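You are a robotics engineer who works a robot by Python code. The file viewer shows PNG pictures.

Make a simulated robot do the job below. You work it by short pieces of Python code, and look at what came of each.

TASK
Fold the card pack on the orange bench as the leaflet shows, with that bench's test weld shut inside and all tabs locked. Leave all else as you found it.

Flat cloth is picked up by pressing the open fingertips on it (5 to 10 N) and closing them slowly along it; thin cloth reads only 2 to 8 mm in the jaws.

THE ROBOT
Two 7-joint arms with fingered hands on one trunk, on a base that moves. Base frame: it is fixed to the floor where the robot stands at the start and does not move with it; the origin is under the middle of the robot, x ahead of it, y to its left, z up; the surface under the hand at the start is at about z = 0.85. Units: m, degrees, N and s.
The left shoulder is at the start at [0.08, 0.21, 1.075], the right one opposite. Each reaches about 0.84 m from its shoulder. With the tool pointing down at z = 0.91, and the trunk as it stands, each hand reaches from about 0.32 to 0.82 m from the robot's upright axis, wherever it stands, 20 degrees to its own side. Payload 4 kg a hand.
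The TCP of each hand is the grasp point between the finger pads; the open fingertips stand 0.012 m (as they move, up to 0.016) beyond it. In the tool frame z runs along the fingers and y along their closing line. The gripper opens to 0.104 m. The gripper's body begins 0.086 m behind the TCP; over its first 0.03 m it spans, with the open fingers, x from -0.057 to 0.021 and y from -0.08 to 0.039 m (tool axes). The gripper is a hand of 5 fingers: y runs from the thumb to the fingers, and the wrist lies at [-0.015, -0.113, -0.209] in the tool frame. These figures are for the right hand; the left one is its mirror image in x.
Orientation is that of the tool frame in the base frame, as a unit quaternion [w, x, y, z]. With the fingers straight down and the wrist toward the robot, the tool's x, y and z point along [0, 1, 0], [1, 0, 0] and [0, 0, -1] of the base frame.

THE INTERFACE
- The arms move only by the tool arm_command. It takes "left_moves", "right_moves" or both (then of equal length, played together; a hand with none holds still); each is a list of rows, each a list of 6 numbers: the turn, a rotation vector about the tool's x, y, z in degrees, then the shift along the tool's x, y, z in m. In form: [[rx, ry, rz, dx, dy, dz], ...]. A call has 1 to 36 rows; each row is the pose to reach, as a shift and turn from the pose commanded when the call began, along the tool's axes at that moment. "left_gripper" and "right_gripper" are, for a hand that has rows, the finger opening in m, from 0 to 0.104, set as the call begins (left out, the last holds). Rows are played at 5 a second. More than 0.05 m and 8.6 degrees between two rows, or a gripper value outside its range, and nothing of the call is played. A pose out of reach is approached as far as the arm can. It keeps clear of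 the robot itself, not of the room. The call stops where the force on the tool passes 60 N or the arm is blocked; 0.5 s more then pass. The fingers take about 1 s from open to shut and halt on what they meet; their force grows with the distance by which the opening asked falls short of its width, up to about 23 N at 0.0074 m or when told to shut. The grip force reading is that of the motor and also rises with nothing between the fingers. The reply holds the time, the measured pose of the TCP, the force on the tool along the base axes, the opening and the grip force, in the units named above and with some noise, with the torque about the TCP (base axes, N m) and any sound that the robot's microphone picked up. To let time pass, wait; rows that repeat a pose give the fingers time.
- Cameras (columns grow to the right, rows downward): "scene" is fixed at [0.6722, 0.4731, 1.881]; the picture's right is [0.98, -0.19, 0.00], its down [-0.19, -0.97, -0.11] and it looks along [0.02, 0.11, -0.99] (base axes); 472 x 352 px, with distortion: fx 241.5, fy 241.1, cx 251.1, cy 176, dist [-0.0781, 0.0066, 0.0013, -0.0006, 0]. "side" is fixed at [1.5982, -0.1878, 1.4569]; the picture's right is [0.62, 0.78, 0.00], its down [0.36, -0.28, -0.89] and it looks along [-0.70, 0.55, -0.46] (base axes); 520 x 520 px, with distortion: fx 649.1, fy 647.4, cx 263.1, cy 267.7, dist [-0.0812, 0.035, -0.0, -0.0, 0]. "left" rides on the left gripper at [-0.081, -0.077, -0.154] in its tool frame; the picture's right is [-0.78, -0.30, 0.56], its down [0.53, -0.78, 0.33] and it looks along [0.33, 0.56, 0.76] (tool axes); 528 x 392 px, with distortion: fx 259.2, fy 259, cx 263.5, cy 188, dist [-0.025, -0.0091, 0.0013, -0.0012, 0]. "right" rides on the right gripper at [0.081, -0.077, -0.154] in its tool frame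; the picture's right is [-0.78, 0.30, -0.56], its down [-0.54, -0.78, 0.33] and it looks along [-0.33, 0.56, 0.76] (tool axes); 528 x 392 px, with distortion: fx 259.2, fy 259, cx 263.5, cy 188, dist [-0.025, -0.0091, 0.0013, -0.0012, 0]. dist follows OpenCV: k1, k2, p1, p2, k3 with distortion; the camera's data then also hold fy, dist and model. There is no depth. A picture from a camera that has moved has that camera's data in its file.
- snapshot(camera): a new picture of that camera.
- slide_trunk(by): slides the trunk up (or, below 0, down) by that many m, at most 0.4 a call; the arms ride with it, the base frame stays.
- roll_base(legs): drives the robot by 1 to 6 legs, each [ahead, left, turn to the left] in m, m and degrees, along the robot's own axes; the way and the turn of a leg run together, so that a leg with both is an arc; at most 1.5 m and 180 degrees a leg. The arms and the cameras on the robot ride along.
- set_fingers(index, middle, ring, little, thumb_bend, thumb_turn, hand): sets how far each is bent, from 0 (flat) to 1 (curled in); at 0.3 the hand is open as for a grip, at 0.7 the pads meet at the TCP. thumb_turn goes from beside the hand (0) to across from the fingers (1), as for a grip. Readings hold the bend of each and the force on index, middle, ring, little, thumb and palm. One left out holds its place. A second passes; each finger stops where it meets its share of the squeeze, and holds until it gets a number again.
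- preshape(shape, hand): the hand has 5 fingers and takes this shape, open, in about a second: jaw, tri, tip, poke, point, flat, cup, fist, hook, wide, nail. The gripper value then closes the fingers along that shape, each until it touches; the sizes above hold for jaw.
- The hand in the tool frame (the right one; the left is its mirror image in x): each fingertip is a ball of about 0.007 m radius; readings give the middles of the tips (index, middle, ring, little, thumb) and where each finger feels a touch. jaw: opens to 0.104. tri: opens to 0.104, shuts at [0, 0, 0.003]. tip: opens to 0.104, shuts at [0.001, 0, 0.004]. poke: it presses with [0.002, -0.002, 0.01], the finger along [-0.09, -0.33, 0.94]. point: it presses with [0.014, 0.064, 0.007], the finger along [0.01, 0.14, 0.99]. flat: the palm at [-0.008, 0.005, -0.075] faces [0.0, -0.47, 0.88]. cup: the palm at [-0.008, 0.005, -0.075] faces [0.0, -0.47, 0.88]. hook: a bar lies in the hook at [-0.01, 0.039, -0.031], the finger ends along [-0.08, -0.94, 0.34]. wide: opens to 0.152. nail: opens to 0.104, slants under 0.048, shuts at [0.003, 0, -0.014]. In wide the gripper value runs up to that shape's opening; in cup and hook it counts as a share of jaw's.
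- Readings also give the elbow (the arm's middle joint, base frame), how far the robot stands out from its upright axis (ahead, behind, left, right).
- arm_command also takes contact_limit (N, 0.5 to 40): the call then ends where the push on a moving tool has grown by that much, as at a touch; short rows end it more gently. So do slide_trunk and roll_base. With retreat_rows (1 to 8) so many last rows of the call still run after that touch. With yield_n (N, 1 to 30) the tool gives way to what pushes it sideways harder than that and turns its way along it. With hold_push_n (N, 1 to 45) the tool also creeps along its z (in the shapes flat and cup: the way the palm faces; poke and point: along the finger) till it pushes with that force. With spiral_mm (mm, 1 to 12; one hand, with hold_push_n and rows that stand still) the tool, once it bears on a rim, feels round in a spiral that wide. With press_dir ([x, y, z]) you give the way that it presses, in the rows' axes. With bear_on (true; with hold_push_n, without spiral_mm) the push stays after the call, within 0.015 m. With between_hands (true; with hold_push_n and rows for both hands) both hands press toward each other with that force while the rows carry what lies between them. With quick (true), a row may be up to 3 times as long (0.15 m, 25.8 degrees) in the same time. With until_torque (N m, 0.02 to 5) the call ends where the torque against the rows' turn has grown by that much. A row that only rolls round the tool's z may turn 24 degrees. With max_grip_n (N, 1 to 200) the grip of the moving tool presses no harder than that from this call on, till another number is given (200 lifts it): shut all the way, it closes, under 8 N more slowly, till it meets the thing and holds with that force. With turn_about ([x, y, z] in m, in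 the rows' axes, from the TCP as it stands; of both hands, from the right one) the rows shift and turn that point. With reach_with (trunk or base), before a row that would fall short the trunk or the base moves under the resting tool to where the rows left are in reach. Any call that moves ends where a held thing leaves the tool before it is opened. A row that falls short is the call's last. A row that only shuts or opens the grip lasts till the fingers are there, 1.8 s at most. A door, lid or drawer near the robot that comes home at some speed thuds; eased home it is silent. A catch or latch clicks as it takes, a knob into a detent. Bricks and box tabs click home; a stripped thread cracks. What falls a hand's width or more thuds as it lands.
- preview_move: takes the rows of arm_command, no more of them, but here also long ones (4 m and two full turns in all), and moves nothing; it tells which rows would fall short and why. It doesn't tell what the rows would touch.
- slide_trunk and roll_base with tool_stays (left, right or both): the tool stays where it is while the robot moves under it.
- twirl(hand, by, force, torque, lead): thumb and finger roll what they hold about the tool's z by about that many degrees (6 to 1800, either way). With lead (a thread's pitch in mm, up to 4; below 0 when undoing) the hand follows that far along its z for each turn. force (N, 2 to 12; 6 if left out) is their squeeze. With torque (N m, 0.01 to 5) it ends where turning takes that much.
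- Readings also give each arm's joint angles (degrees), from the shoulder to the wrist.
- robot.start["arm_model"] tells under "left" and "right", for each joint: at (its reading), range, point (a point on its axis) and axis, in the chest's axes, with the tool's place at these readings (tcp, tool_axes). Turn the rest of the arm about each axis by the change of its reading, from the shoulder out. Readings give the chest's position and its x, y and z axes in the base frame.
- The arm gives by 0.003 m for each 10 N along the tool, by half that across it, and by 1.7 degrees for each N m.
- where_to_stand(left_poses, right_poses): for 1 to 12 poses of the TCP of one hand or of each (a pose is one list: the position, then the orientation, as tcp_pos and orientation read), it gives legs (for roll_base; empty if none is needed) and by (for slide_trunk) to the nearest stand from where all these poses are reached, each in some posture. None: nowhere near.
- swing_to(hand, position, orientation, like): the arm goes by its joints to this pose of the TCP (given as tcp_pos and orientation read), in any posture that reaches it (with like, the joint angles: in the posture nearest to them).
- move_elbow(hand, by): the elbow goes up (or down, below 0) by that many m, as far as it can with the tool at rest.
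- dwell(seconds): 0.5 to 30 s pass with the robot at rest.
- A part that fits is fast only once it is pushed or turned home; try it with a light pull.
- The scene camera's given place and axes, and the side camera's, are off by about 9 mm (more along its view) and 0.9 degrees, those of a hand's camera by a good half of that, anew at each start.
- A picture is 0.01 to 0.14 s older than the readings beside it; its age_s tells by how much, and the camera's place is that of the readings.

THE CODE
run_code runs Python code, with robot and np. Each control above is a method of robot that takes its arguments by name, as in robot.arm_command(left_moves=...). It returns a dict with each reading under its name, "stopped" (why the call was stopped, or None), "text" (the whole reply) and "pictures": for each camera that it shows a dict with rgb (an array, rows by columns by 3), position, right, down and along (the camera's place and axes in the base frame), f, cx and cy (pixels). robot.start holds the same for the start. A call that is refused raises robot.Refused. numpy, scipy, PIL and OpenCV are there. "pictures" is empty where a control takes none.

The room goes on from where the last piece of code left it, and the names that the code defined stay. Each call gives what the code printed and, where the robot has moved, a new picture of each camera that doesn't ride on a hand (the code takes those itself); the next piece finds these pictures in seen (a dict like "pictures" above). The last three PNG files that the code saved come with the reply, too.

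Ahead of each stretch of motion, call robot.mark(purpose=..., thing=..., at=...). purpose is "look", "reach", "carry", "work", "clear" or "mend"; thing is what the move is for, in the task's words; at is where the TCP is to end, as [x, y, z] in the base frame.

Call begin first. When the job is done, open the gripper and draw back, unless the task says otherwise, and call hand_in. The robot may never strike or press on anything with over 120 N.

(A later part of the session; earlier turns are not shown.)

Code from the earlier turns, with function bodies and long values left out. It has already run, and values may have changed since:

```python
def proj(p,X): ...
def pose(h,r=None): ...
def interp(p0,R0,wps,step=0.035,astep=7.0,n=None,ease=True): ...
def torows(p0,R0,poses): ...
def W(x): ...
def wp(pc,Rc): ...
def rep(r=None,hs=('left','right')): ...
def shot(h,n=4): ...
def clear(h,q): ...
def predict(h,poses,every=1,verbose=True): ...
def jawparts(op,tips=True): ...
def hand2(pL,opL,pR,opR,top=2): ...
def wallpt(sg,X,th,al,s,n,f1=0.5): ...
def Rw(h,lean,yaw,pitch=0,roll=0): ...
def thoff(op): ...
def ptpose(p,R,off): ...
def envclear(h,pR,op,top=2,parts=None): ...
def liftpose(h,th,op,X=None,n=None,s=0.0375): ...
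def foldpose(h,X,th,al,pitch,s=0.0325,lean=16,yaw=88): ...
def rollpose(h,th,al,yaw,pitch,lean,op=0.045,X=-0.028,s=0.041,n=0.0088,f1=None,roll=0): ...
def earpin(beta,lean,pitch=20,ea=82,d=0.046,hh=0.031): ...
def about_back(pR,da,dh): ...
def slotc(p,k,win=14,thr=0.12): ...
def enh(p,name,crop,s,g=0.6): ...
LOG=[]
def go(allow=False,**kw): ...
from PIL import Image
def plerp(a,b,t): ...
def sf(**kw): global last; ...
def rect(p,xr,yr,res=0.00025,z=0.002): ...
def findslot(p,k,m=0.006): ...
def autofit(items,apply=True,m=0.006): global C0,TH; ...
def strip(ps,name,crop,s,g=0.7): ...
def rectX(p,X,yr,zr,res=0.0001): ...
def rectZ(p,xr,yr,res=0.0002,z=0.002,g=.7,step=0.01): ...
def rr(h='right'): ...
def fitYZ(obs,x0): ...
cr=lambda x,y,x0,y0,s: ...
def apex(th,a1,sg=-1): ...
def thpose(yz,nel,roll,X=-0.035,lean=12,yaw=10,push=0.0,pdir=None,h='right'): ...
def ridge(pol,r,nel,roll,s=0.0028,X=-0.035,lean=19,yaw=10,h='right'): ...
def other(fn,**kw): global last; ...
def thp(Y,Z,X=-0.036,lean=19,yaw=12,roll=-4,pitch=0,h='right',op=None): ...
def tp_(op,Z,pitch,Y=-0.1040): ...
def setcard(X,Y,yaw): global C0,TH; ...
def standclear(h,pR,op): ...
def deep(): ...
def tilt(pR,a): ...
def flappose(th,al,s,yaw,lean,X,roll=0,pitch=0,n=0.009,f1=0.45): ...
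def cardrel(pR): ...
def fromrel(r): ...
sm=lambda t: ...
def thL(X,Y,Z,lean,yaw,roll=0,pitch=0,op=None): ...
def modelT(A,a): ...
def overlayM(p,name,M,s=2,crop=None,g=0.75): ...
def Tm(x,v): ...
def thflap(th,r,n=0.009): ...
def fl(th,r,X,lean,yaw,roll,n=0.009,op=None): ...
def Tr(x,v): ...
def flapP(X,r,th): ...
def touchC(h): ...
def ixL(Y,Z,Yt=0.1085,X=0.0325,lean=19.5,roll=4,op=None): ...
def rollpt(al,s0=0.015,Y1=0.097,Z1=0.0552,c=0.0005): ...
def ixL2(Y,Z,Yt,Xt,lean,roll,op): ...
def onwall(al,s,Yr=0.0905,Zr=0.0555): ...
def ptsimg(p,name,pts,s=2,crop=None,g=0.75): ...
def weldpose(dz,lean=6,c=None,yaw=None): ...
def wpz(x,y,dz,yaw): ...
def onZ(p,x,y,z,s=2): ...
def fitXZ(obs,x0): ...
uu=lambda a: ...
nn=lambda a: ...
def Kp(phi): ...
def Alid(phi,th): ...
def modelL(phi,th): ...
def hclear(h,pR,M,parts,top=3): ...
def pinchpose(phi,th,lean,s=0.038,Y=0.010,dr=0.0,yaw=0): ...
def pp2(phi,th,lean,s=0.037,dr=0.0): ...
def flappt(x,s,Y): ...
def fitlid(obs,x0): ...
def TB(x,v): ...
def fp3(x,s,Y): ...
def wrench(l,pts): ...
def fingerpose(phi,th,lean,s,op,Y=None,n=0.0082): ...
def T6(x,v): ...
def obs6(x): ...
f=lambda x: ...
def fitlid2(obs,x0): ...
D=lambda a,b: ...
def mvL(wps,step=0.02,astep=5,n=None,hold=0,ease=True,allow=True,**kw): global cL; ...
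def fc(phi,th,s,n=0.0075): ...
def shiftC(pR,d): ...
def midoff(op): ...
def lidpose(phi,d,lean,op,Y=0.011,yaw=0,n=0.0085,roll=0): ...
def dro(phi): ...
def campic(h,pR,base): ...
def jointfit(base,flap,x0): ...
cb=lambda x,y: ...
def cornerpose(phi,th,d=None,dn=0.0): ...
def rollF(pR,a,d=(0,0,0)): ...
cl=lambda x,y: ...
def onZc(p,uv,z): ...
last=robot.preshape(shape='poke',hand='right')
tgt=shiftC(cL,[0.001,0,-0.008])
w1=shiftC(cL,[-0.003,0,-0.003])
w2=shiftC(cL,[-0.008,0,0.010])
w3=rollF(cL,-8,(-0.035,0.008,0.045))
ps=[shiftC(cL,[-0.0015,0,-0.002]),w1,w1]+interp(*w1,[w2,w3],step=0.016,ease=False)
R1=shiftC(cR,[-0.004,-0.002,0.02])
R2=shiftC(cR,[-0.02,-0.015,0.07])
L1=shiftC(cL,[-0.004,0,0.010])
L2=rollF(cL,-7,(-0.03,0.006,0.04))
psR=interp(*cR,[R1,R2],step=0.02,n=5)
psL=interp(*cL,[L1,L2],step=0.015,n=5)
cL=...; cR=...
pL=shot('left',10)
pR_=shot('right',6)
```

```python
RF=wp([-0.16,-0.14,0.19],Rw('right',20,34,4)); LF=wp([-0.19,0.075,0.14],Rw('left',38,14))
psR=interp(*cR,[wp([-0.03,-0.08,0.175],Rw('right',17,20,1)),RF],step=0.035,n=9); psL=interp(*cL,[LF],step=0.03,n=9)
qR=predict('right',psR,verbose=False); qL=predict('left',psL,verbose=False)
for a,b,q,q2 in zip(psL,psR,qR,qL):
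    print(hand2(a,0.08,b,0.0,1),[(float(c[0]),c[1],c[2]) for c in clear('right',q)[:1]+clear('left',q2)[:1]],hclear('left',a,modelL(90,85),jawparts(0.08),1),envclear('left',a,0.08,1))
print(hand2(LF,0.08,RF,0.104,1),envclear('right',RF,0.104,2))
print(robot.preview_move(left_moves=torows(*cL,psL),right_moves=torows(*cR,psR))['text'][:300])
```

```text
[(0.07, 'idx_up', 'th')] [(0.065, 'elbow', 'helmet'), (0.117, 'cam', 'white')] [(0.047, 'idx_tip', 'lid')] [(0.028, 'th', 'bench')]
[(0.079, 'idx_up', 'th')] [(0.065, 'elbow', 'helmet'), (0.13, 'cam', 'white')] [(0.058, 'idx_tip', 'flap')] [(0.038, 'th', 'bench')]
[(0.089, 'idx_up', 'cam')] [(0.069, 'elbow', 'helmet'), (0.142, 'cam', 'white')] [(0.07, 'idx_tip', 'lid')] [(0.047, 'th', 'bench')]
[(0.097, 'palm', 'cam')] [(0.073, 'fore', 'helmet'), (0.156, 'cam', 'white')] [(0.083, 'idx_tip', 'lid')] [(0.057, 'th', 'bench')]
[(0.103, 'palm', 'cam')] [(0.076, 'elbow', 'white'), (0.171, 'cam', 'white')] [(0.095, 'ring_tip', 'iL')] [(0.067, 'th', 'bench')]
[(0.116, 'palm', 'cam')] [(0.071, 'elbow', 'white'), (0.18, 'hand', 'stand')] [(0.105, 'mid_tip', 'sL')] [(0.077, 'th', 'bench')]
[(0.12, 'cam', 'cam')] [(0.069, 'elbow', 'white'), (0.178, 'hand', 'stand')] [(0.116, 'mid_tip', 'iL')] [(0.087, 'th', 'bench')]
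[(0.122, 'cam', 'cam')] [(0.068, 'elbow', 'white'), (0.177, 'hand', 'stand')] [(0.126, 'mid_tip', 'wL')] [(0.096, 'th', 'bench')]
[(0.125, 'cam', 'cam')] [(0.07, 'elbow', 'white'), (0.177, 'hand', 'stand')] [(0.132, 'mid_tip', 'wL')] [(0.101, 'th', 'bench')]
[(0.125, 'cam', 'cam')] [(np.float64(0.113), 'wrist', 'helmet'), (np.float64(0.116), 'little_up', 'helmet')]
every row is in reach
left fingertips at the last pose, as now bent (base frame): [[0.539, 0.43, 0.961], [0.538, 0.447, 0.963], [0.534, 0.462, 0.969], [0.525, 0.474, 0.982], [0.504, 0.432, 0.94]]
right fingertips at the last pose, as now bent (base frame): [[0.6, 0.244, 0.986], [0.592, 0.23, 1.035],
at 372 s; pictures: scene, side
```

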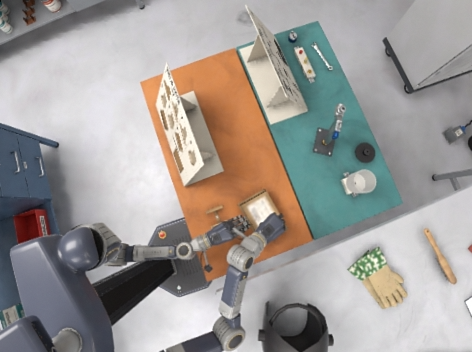

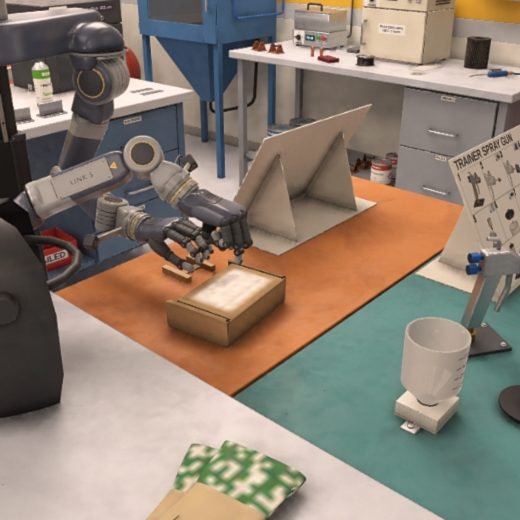

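```python
robot.mark(purpose='clear',thing='card pack',at=[float(v) for v in LF[0]])
go(left_moves=torows(*cL,psL),right_moves=torows(*cR,psR),left_gripper=0.07,allow=True)
if last['stopped']: cL=pose('left'); cR=pose('right')
else:
    cL=psL[-1]; cR=psR[-1]
    last=robot.preshape(shape='jaw',hand='right')
rep()
pS=shot('scene',6); pD=shot('side',6); pR_=shot('right',6); pL=shot('left',6)
s0=robot.start['pictures']
Image.fromarray(np.hstack([s0['scene']['rgb'],pS['rgb'].astype(np.uint8)])).resize((1888,704),Image.BICUBIC).save('a.png')
Image.fromarray(np.hstack([s0['side']['rgb'],pD['rgb'].astype(np.uint8)])).resize((1664,832),Image.BICUBIC).save('b.png')
Image.fromarray(np.hstack([pL['rgb'].astype(np.uint8),pR_['rgb'].astype(np.uint8)])).resize((2112,784),Image.BICUBIC).save('c.png')
```

```text
t 375.0 stopped None
left tcpC [-0.1889  0.075   0.1396] rot [  4.7 -37.6 -13.4] F [-0.2  0.1  0.3] w 0.0682 ff [0.0, 0.0, 0.1, 0.0, 0.1, 0.0] bend [0.43, 0.43, 0.43, 0.45, 0.45, 0.99]
   tipsC [[-0.1552, 0.0592, 0.16], [-0.152, 0.0762, 0.1629], [-0.1515, 0.0909, 0.169], [-0.1572, 0.1052, 0.1794], [-0.22, 0.085, 0.1124]] elC [-0.67  0.22  0.14] q [2.9, -36.6, -22.9, 141.5, -36.2, -34.9, 13.1]
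right tcpC [-0.1579 -0.14    0.1876] rot [ -7.1 -15.5  33.4] F [ 0.2 -0.9  0. ] w 0.0949 ff [0.0, 0.1, 0.0, 0.0, 0.1, 0.0] bend [0.33, 0.36, 0.36, 0.44, 0.33, 0.98]
   tipsC [[-0.1142, -0.1069, 0.195], [-0.1099, -0.1197, 0.1969], [-0.1022, -0.1342, 0.2023], [-0.1031, -0.1514, 0.2178], [-0.2023, -0.1714, 0.1725]] elC [-0.41 -0.4   0.17] q [37.1, 49.7, -62.6, 124.1, 37.9, -85.7, 10.7]
at 375 s; pictures: scene, side, a.png, b.png
```

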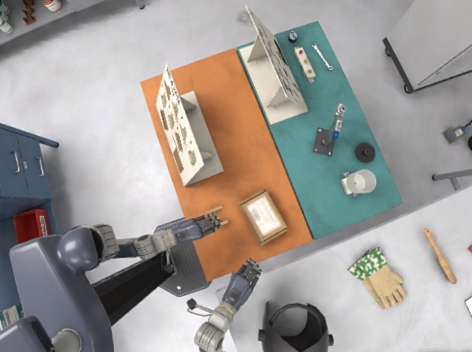

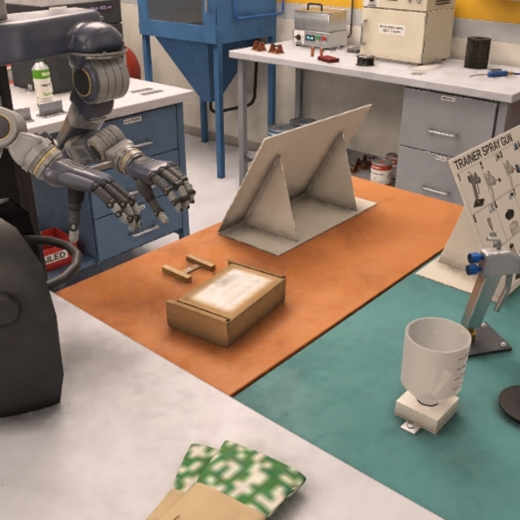

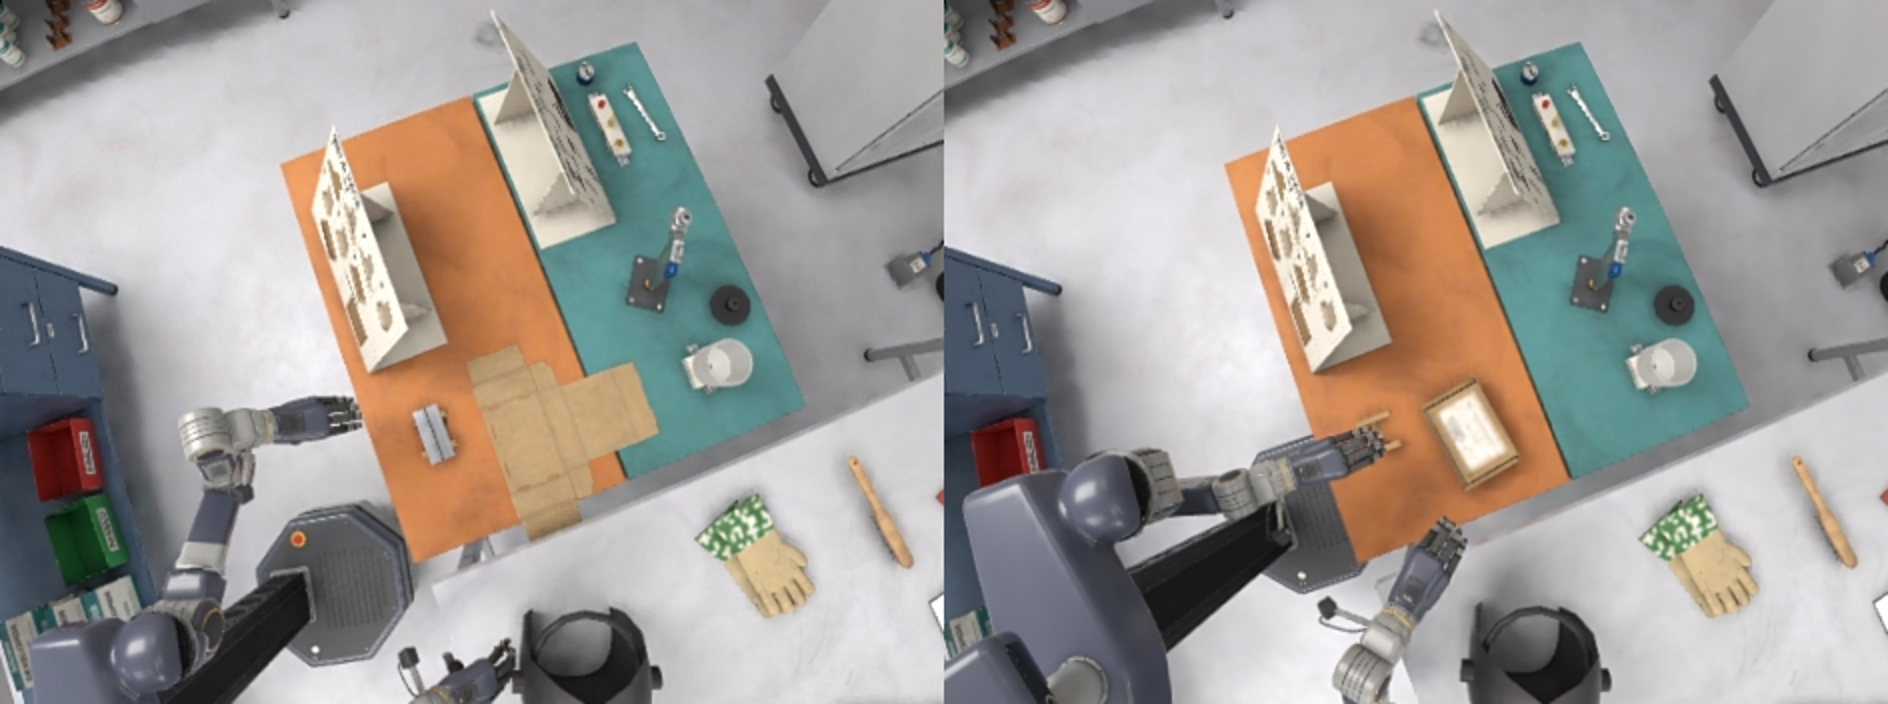

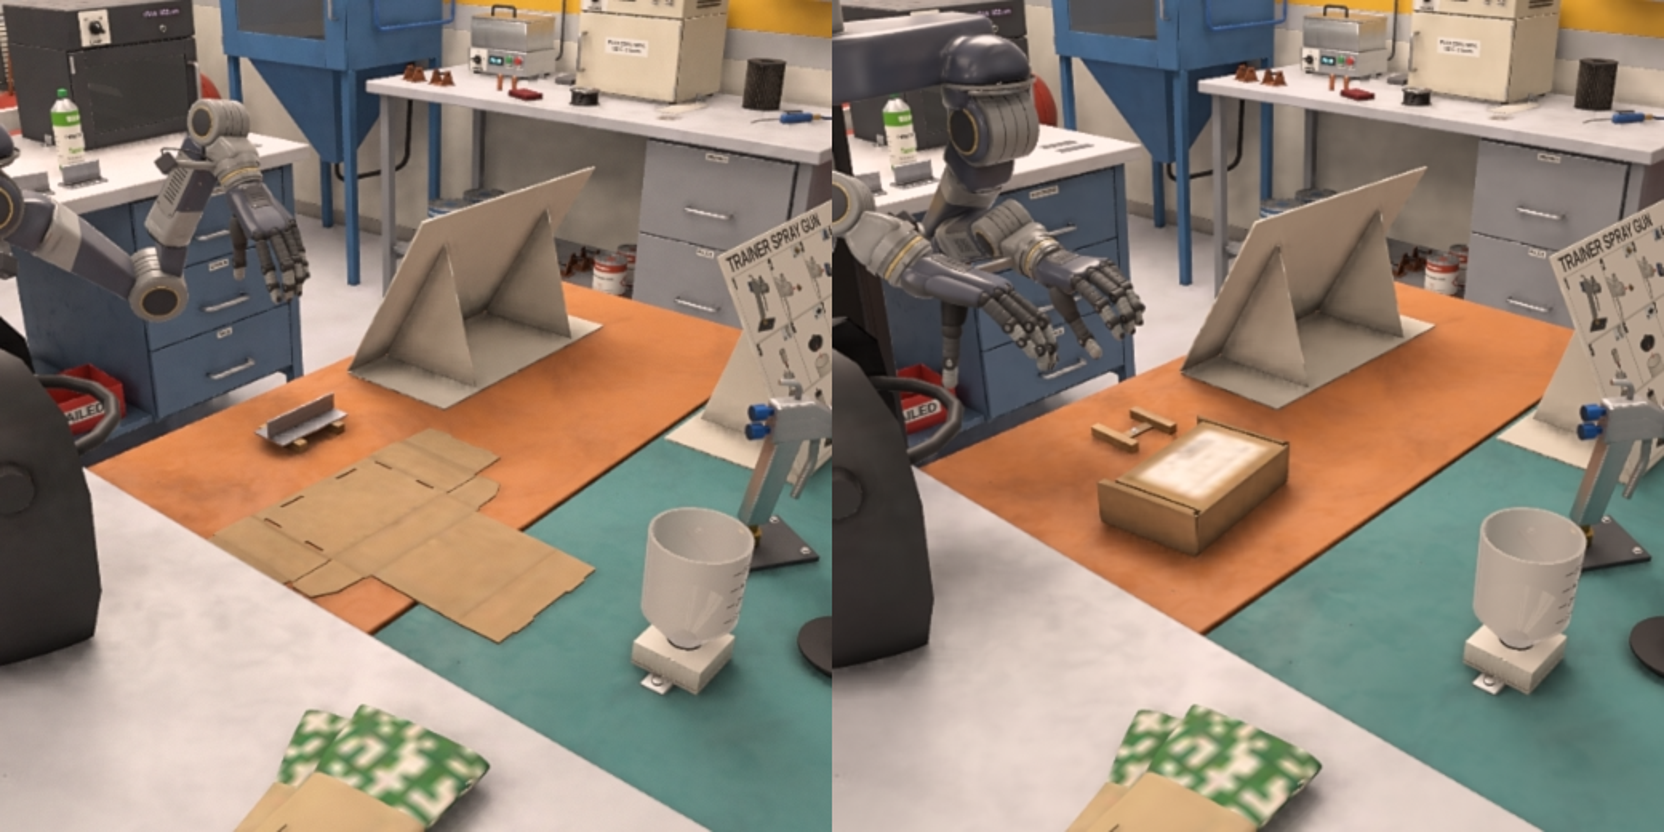

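```python
for nm,p in (('d.png',pL),('e.png',pR_)):
    uv=proj(p,np.array([W([x_,y_,z_]) for x_ in(-.07,.08) for y_ in(-.1,.1) for z_ in(0,.06)]))
    x0,y0=np.maximum(uv.min(0)-15,0).astype(int); x1,y1=np.minimum(uv.max(0)+15,[528,392]).astype(int)
    print(x0,y0,x1,y1); enh(p,nm,(x0,y0,x1,y1),5,0.75)
print([(l['time'],s) for l in LOG for s in l['text'].split('\n') if 'heard' in s])
```

```text
272 100 470 281
104 54 280 235
[(288.7, 'heard: click, click'), (309.0, 'heard: click, click'), (368.0, 'heard: click, click')]
at 375 s; pictures: d.png, e.png
```

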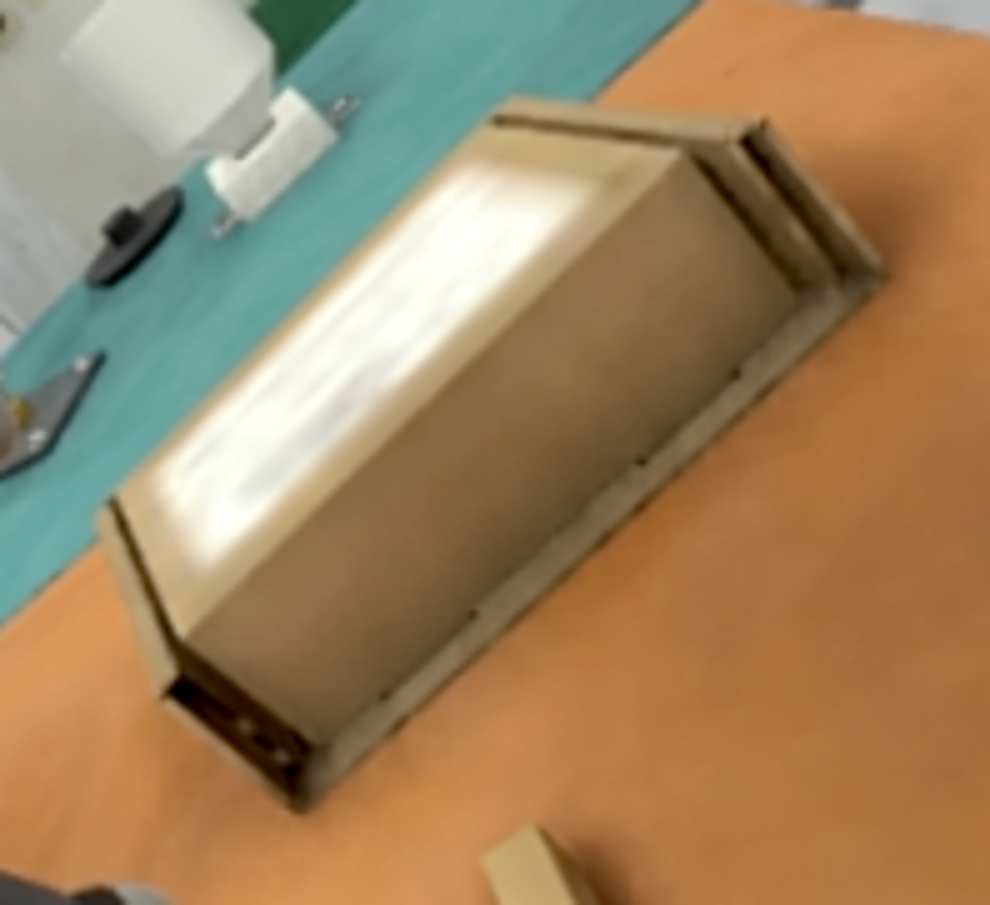

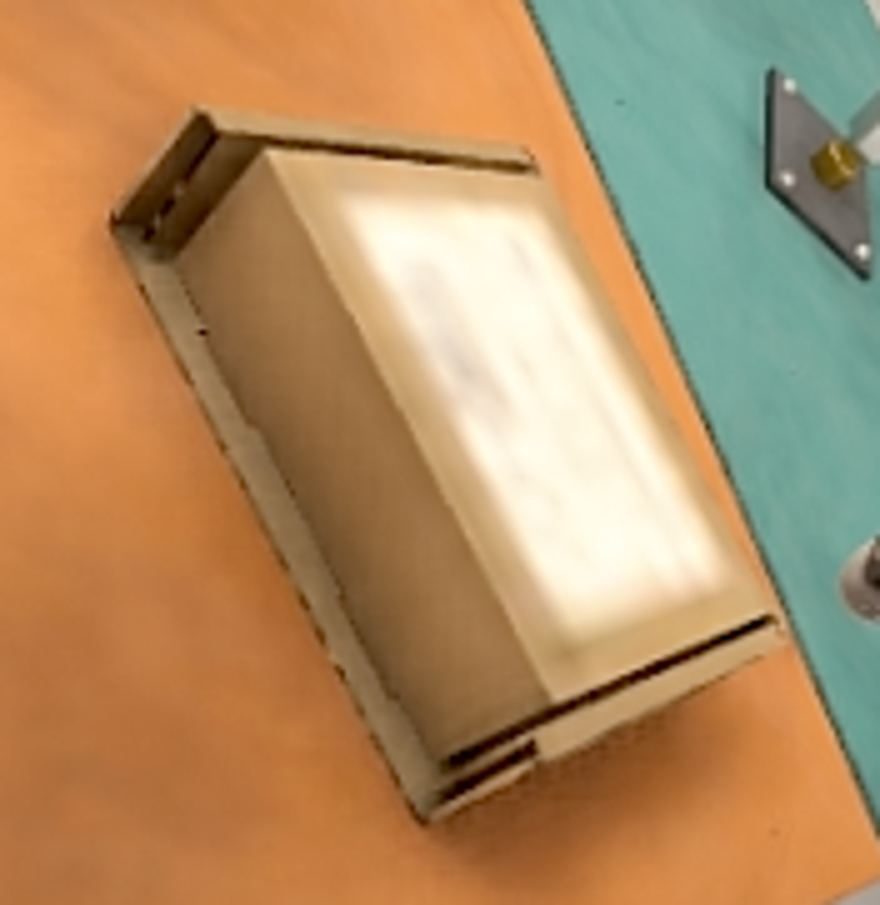

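Request:
hand_in()

```text
Handed in.
```

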